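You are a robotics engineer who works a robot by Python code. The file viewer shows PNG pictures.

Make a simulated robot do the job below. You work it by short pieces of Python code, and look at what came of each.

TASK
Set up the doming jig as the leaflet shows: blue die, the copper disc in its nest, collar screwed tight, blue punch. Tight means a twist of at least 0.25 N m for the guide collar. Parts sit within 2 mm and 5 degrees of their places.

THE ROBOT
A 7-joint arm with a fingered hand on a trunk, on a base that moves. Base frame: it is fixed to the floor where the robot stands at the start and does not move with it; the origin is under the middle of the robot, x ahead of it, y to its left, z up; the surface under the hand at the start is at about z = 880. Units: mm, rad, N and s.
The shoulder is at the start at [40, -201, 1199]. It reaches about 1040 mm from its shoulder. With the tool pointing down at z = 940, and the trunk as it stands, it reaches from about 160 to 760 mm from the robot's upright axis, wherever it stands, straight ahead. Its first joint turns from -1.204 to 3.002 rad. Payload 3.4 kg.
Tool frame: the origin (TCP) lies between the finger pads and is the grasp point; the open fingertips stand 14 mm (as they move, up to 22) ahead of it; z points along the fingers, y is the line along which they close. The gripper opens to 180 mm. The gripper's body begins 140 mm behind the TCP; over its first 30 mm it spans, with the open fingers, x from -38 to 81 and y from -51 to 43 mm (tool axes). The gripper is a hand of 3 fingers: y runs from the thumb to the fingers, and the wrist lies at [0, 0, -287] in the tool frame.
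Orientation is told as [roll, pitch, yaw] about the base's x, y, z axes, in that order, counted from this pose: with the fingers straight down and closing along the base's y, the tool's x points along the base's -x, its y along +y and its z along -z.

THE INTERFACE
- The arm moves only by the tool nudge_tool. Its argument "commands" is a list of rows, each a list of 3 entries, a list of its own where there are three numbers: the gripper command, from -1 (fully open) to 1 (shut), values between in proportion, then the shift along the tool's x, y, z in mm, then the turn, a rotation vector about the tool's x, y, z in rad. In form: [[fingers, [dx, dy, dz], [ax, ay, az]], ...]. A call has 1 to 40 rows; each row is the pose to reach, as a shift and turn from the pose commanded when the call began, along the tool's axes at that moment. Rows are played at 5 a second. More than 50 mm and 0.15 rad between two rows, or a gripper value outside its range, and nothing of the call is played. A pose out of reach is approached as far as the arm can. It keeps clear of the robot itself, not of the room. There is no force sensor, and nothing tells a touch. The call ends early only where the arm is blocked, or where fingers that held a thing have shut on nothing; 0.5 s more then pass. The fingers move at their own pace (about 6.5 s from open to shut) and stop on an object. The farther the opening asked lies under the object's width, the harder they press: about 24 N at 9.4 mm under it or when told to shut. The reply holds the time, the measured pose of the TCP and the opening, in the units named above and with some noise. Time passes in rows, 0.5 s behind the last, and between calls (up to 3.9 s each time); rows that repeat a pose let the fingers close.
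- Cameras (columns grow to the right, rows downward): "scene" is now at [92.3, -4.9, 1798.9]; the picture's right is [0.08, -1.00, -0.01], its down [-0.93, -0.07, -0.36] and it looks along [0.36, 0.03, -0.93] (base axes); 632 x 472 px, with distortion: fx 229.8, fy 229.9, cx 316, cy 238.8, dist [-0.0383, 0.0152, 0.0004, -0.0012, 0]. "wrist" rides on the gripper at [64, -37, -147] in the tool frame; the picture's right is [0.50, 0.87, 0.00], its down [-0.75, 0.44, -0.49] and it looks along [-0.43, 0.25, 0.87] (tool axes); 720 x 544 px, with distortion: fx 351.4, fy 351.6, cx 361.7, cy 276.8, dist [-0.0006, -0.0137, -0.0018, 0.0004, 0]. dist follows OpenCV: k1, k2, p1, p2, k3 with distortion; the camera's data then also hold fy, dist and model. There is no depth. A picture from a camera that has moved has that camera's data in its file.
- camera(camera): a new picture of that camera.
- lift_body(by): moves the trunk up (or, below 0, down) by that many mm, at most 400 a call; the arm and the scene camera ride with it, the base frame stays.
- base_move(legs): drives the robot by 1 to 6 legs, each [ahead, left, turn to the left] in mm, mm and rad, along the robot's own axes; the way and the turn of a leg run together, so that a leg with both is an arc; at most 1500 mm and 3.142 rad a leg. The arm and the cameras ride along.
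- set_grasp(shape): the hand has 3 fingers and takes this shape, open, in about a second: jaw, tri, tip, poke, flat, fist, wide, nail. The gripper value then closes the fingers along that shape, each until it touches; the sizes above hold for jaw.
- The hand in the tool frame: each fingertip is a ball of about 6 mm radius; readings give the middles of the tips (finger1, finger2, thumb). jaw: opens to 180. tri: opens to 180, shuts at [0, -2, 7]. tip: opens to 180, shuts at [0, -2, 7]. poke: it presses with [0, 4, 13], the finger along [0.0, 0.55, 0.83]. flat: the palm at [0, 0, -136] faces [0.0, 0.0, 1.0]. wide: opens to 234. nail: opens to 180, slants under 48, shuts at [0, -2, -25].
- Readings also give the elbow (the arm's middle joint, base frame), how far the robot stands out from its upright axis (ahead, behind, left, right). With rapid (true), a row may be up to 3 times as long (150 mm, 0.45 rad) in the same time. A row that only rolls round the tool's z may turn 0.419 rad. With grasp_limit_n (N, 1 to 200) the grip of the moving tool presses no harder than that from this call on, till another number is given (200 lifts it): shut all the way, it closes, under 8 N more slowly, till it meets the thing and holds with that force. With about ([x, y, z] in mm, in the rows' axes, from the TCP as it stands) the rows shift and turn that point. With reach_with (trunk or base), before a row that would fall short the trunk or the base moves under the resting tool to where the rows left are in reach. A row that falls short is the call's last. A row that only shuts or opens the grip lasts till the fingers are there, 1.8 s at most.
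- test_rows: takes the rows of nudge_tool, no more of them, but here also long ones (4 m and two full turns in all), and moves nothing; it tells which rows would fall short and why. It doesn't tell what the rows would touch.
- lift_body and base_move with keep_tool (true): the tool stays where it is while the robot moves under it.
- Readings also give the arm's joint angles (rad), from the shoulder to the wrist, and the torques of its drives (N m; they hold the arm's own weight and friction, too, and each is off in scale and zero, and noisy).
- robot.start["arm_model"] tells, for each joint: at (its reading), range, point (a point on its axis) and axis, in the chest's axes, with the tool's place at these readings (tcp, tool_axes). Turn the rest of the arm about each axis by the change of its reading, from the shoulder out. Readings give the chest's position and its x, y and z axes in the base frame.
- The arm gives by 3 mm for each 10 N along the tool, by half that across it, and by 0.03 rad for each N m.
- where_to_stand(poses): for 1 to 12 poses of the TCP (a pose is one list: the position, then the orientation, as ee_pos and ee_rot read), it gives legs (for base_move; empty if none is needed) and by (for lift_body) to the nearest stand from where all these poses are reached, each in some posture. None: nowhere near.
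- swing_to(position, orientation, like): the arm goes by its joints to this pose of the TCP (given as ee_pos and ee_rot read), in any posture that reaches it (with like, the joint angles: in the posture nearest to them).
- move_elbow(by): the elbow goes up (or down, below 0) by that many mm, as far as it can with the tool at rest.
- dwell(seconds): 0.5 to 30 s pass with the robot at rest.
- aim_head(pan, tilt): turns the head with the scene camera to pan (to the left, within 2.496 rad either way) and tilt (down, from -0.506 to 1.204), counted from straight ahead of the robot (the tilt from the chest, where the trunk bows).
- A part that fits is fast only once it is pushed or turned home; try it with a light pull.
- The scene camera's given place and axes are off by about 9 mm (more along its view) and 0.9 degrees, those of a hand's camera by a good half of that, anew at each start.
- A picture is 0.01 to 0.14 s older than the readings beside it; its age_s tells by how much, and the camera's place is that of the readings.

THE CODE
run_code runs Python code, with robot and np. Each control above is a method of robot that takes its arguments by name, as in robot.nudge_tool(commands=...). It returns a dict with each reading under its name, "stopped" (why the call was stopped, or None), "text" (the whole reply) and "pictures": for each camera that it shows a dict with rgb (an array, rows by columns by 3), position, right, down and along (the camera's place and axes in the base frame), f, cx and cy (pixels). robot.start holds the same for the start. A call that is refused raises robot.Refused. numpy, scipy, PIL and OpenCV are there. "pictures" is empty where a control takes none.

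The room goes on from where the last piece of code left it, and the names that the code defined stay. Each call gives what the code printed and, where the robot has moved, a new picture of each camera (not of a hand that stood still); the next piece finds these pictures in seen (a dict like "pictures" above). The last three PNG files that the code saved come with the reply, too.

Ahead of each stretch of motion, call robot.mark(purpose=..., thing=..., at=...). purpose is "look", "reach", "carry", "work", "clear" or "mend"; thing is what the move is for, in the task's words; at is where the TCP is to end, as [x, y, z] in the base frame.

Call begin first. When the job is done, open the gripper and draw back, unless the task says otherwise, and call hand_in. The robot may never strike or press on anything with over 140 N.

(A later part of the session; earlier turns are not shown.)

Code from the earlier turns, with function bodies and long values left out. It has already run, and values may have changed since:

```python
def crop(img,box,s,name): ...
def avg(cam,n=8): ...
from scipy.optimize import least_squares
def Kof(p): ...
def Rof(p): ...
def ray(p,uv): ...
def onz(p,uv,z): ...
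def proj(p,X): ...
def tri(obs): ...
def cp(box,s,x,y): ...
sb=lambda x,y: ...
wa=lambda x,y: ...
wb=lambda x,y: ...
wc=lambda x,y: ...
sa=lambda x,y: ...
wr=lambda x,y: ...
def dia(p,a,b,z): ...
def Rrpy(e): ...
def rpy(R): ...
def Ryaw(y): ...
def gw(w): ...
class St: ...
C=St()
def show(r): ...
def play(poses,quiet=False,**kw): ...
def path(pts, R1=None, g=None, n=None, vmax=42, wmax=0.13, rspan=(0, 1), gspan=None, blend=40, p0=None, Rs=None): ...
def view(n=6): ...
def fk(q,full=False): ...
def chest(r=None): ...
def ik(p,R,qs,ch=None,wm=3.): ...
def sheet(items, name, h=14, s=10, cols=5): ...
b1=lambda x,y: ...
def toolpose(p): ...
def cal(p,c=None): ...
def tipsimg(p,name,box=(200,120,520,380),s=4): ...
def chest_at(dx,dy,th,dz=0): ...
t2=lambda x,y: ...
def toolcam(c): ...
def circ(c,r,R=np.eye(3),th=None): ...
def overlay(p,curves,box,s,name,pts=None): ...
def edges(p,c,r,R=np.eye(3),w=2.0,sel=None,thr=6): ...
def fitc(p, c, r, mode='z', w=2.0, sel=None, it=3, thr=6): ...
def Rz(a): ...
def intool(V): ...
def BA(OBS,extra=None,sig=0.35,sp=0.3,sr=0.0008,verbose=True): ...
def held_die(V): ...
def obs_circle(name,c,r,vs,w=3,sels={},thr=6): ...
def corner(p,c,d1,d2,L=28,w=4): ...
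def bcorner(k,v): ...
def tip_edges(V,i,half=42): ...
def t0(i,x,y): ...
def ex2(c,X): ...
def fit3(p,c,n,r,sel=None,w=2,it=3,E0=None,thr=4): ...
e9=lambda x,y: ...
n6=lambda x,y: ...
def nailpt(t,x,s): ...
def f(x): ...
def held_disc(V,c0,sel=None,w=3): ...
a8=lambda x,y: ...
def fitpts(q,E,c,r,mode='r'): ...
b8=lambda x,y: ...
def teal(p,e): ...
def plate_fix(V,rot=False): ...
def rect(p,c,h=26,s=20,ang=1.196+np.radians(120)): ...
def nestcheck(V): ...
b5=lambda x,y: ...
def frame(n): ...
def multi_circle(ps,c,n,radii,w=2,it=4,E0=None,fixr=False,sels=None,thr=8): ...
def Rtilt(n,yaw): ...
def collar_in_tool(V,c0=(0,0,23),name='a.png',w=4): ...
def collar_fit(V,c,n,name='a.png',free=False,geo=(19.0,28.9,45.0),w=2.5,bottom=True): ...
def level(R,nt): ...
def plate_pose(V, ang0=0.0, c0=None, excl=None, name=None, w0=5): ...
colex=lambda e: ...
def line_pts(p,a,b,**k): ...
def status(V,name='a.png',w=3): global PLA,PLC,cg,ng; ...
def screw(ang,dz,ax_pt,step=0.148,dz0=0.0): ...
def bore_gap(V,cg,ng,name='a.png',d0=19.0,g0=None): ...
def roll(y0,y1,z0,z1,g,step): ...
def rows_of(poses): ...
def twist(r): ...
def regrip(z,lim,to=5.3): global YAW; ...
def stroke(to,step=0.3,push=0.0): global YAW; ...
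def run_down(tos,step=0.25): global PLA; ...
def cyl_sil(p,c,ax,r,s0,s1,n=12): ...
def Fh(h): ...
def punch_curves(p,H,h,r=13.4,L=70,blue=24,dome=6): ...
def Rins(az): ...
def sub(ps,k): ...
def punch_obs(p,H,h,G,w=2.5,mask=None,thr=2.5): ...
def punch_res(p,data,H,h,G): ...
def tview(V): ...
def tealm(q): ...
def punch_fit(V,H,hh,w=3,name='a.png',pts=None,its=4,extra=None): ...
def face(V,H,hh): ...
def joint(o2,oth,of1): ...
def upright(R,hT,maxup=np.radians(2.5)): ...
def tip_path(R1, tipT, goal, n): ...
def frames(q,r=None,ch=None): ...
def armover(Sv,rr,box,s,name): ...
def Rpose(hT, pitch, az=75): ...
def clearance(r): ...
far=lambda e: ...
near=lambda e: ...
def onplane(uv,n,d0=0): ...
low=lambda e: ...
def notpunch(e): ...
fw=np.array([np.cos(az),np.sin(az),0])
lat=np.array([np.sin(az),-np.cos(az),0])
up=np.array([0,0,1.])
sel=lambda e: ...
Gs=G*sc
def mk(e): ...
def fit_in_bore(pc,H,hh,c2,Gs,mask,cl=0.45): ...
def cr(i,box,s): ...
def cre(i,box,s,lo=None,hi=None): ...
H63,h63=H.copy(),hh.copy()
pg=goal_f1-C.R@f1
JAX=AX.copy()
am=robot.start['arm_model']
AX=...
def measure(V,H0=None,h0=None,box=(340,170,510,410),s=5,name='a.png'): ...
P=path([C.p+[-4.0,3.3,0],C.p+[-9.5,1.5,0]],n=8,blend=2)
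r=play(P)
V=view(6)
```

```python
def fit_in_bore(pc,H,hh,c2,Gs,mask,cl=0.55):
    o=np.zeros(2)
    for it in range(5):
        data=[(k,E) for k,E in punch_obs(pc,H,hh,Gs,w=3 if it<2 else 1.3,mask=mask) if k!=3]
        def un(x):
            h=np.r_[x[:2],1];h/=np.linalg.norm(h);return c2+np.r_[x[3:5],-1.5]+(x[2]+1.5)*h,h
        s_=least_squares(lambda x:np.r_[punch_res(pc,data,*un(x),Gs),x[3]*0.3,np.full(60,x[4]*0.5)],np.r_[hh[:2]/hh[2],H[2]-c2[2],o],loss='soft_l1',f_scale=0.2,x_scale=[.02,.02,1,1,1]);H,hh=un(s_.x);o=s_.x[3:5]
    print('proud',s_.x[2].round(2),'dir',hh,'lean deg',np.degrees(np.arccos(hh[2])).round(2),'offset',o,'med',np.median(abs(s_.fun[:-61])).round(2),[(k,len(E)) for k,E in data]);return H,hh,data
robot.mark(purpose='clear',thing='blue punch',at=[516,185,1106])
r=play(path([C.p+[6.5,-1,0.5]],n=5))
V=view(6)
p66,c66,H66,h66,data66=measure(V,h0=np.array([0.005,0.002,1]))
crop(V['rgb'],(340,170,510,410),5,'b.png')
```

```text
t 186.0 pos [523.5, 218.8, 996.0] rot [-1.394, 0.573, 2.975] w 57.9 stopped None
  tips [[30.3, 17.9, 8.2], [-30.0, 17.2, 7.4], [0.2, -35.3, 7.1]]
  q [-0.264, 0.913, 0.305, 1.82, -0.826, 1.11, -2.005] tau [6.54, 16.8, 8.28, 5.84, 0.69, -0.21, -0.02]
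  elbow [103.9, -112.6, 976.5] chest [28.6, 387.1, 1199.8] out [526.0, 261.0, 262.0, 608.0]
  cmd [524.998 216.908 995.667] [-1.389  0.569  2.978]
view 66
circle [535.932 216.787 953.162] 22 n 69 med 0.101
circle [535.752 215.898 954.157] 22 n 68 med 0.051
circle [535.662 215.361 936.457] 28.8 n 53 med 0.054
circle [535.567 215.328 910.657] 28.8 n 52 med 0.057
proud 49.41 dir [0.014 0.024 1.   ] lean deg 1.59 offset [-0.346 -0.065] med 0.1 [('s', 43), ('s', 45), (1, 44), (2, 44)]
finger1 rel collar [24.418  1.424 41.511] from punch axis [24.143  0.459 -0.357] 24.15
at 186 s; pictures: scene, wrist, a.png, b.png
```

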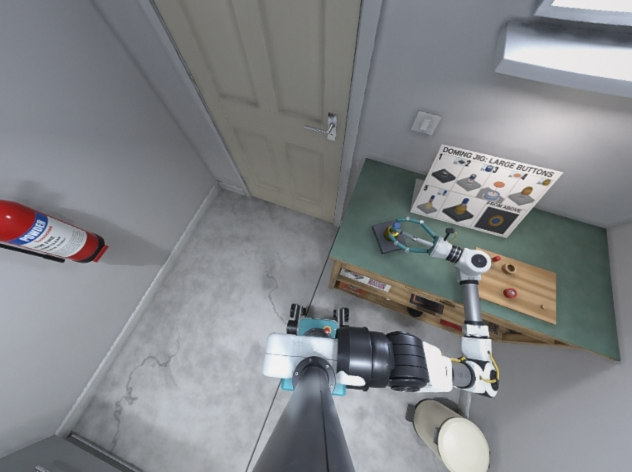

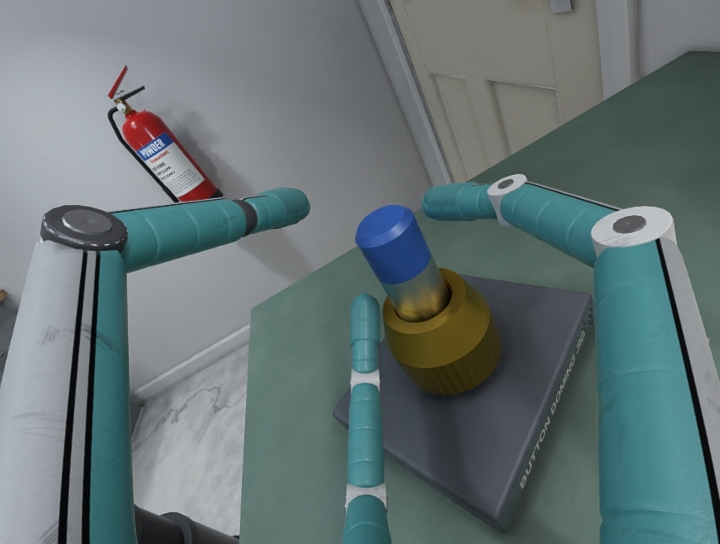

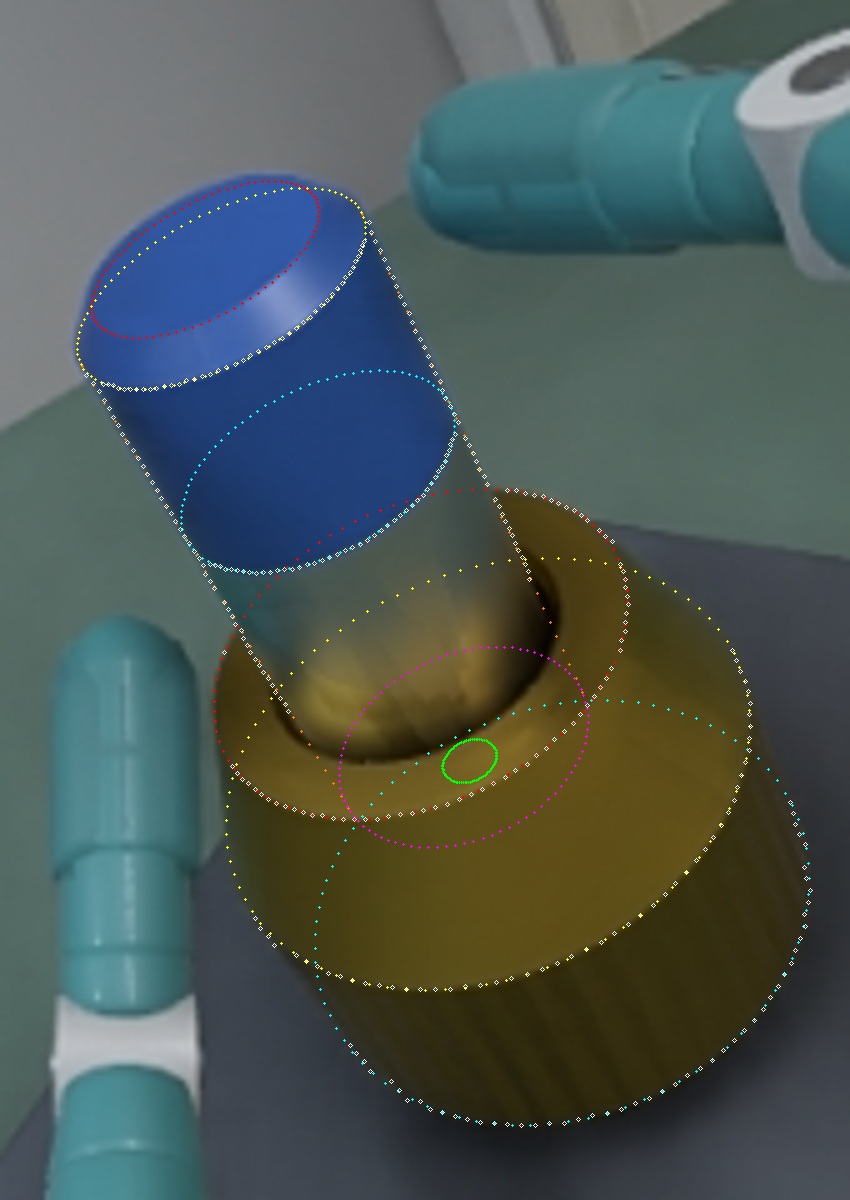

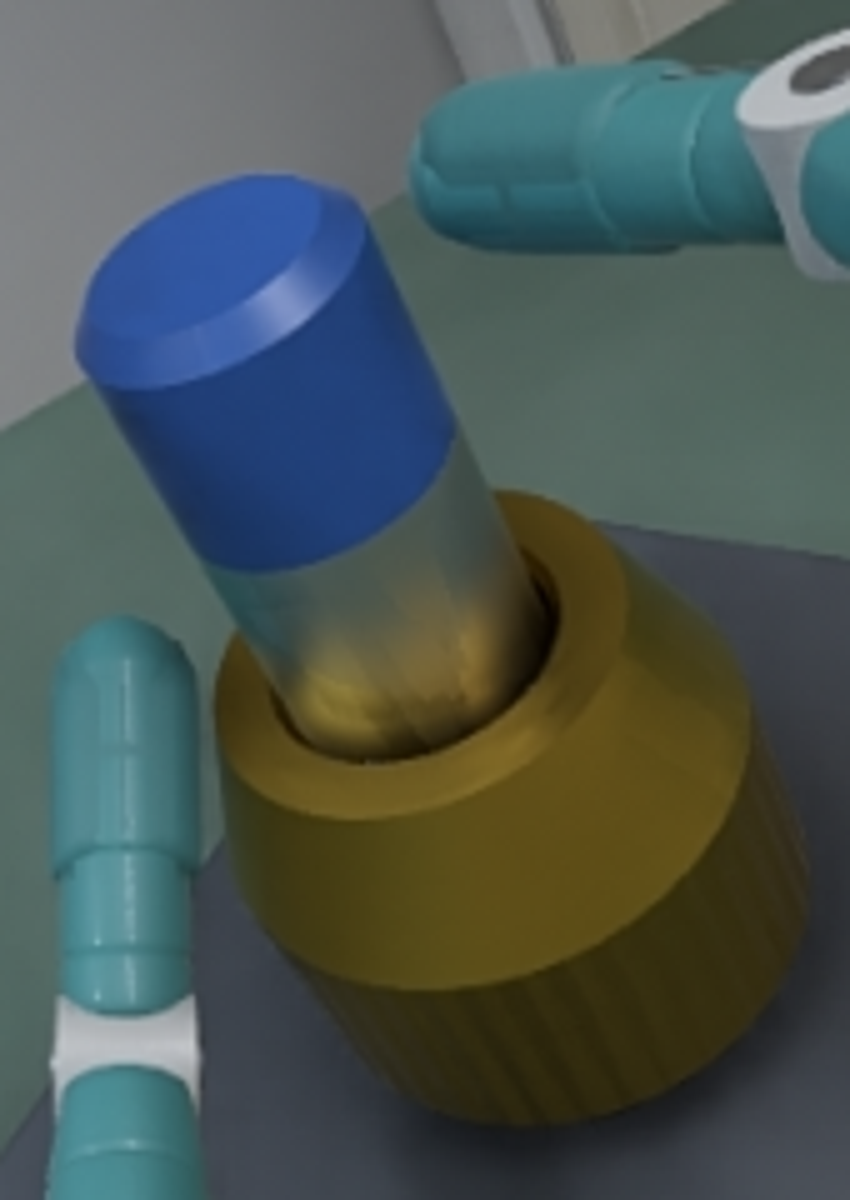

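```python
S1=avg('scene')
g_=C.p+115*up-35*fw+1.5*lat
robot.mark(purpose='clear',thing='blue punch',at=[float(v) for v in g_])
r=play(path([g_],n=9))
V=view(6)
p67,c67,H67,h67,data67=measure(V,h0=h66,box=(385,285,525,445),s=7)
crop(S1['rgb'],(350,130,580,340),5,'b.png')
```

```text
t 188.3 pos [518.7, 184.1, 1109.7] rot [-1.394, 0.573, 2.975] w 57.9 stopped None
  tips [[30.3, 17.9, 8.2], [-30.0, 17.2, 7.4], [0.2, -35.3, 7.1]]
  q [-0.29, 1.04, 0.545, 1.869, -0.735, 1.171, -1.801] tau [6.58, 18.28, 8.84, 4.56, 0.82, -0.31, -0.05]
  elbow [111.5, -140.4, 1018.6] chest [29.1, 387.7, 1199.1] out [513.0, 261.0, 261.0, 642.0]
  cmd [ 517.388  182.712 1110.667] [-1.389  0.569  2.978]
view 67
circle [535.062 216.241 954.575] 22 n 88 med 0.078
circle [534.98  215.592 955.59 ] 22 n 89 med 0.078
circle [534.945 215.22  937.89 ] 28.8 n 50 med 0.076
circle [534.823 215.331 912.09 ] 28.8 n 48 med 0.119
proud 49.3 dir [0.015 0.013 1.   ] lean deg 1.12 offset [-0.354 -0.012] med 0.19 [('s', 45), ('s', 48), (1, 43), (2, 44)]
finger1 rel collar [ 18.513 -33.593 156.511] from punch axis [ 16.568 -35.629   0.221] 39.29
at 188 s; pictures: scene, wrist, a.png, b.png
```

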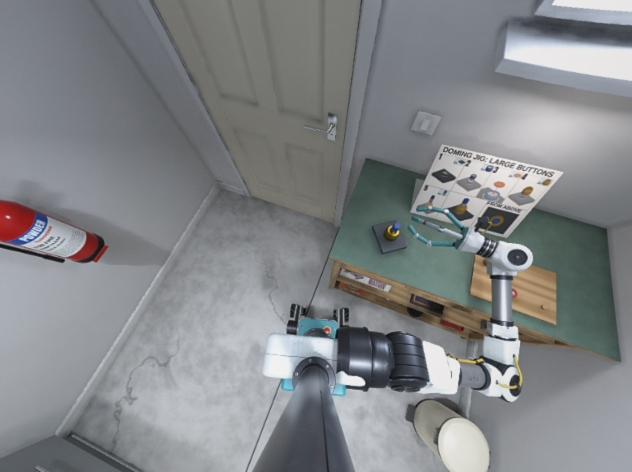

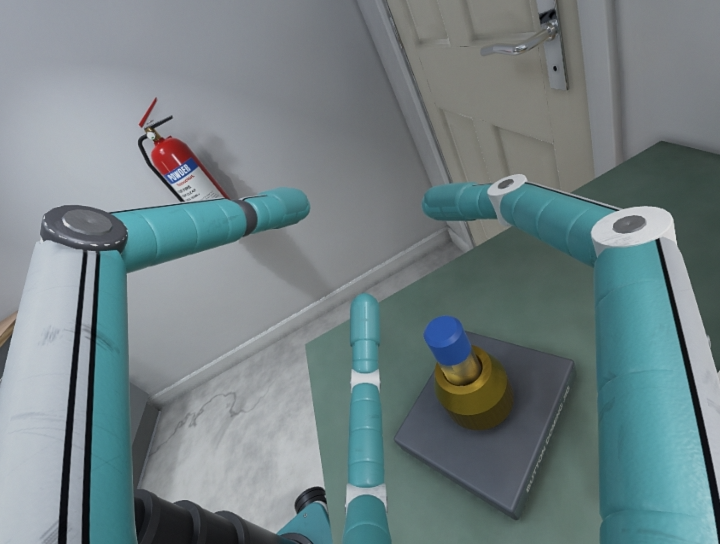

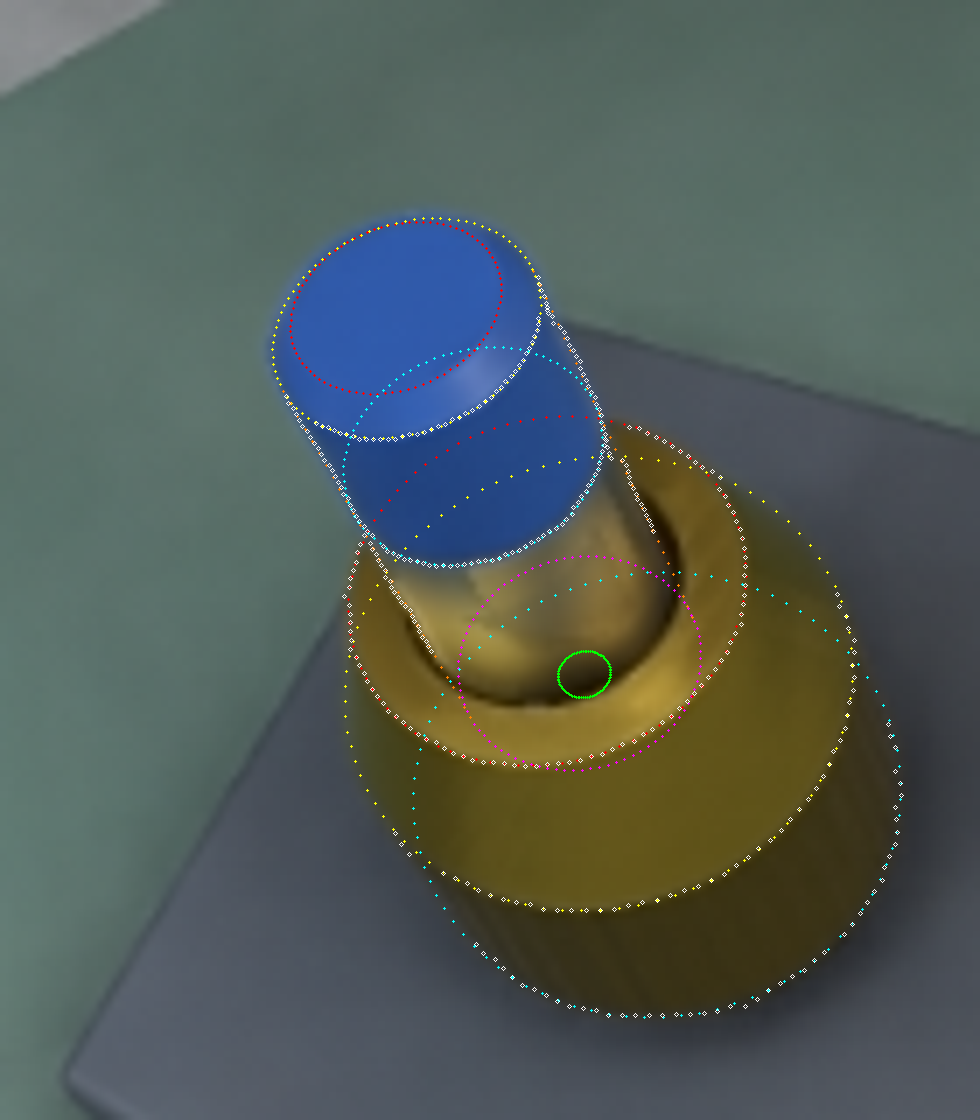

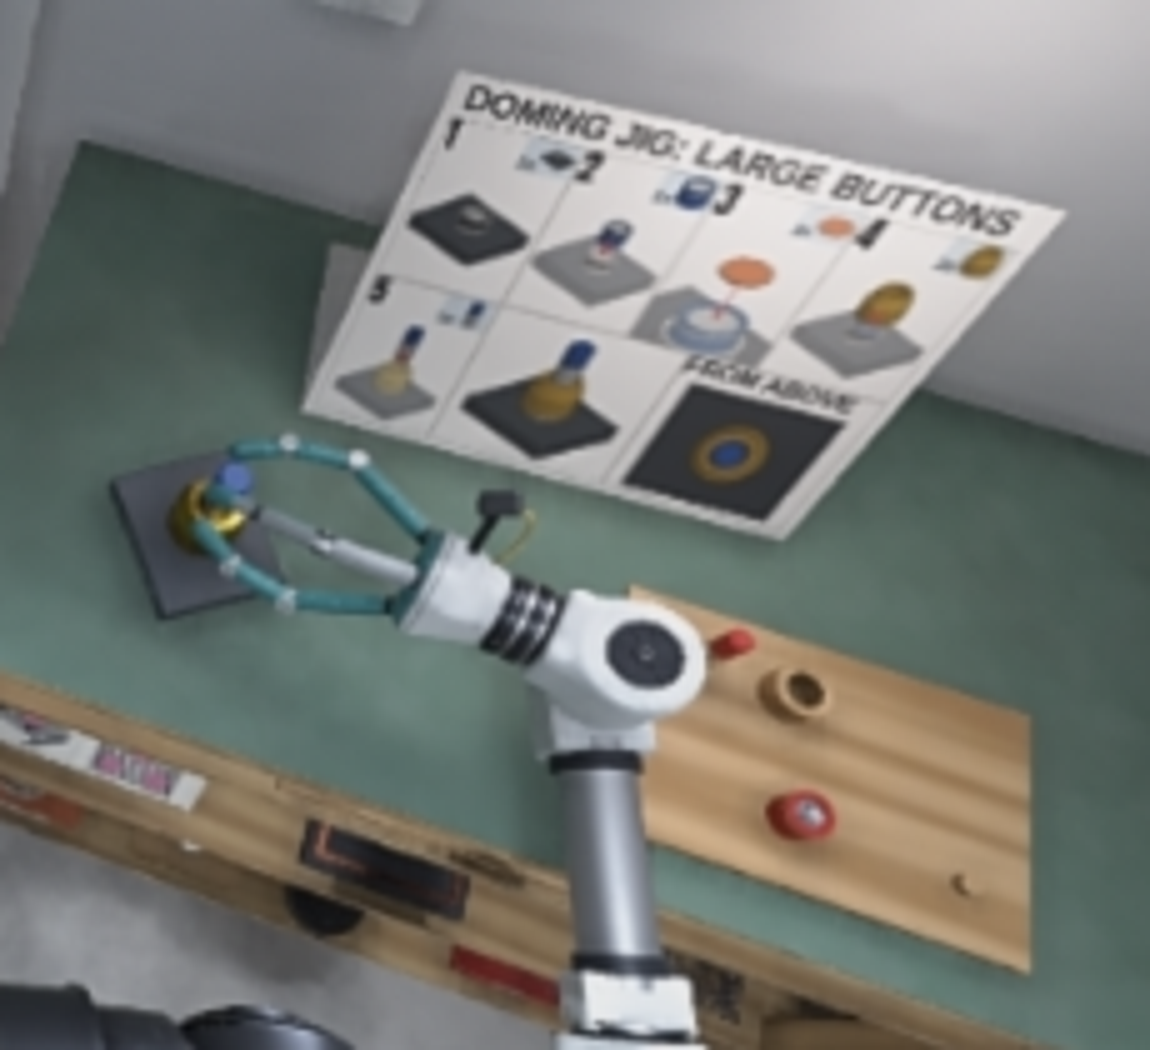

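Request:
hand_in()

```text
Handed in.
```

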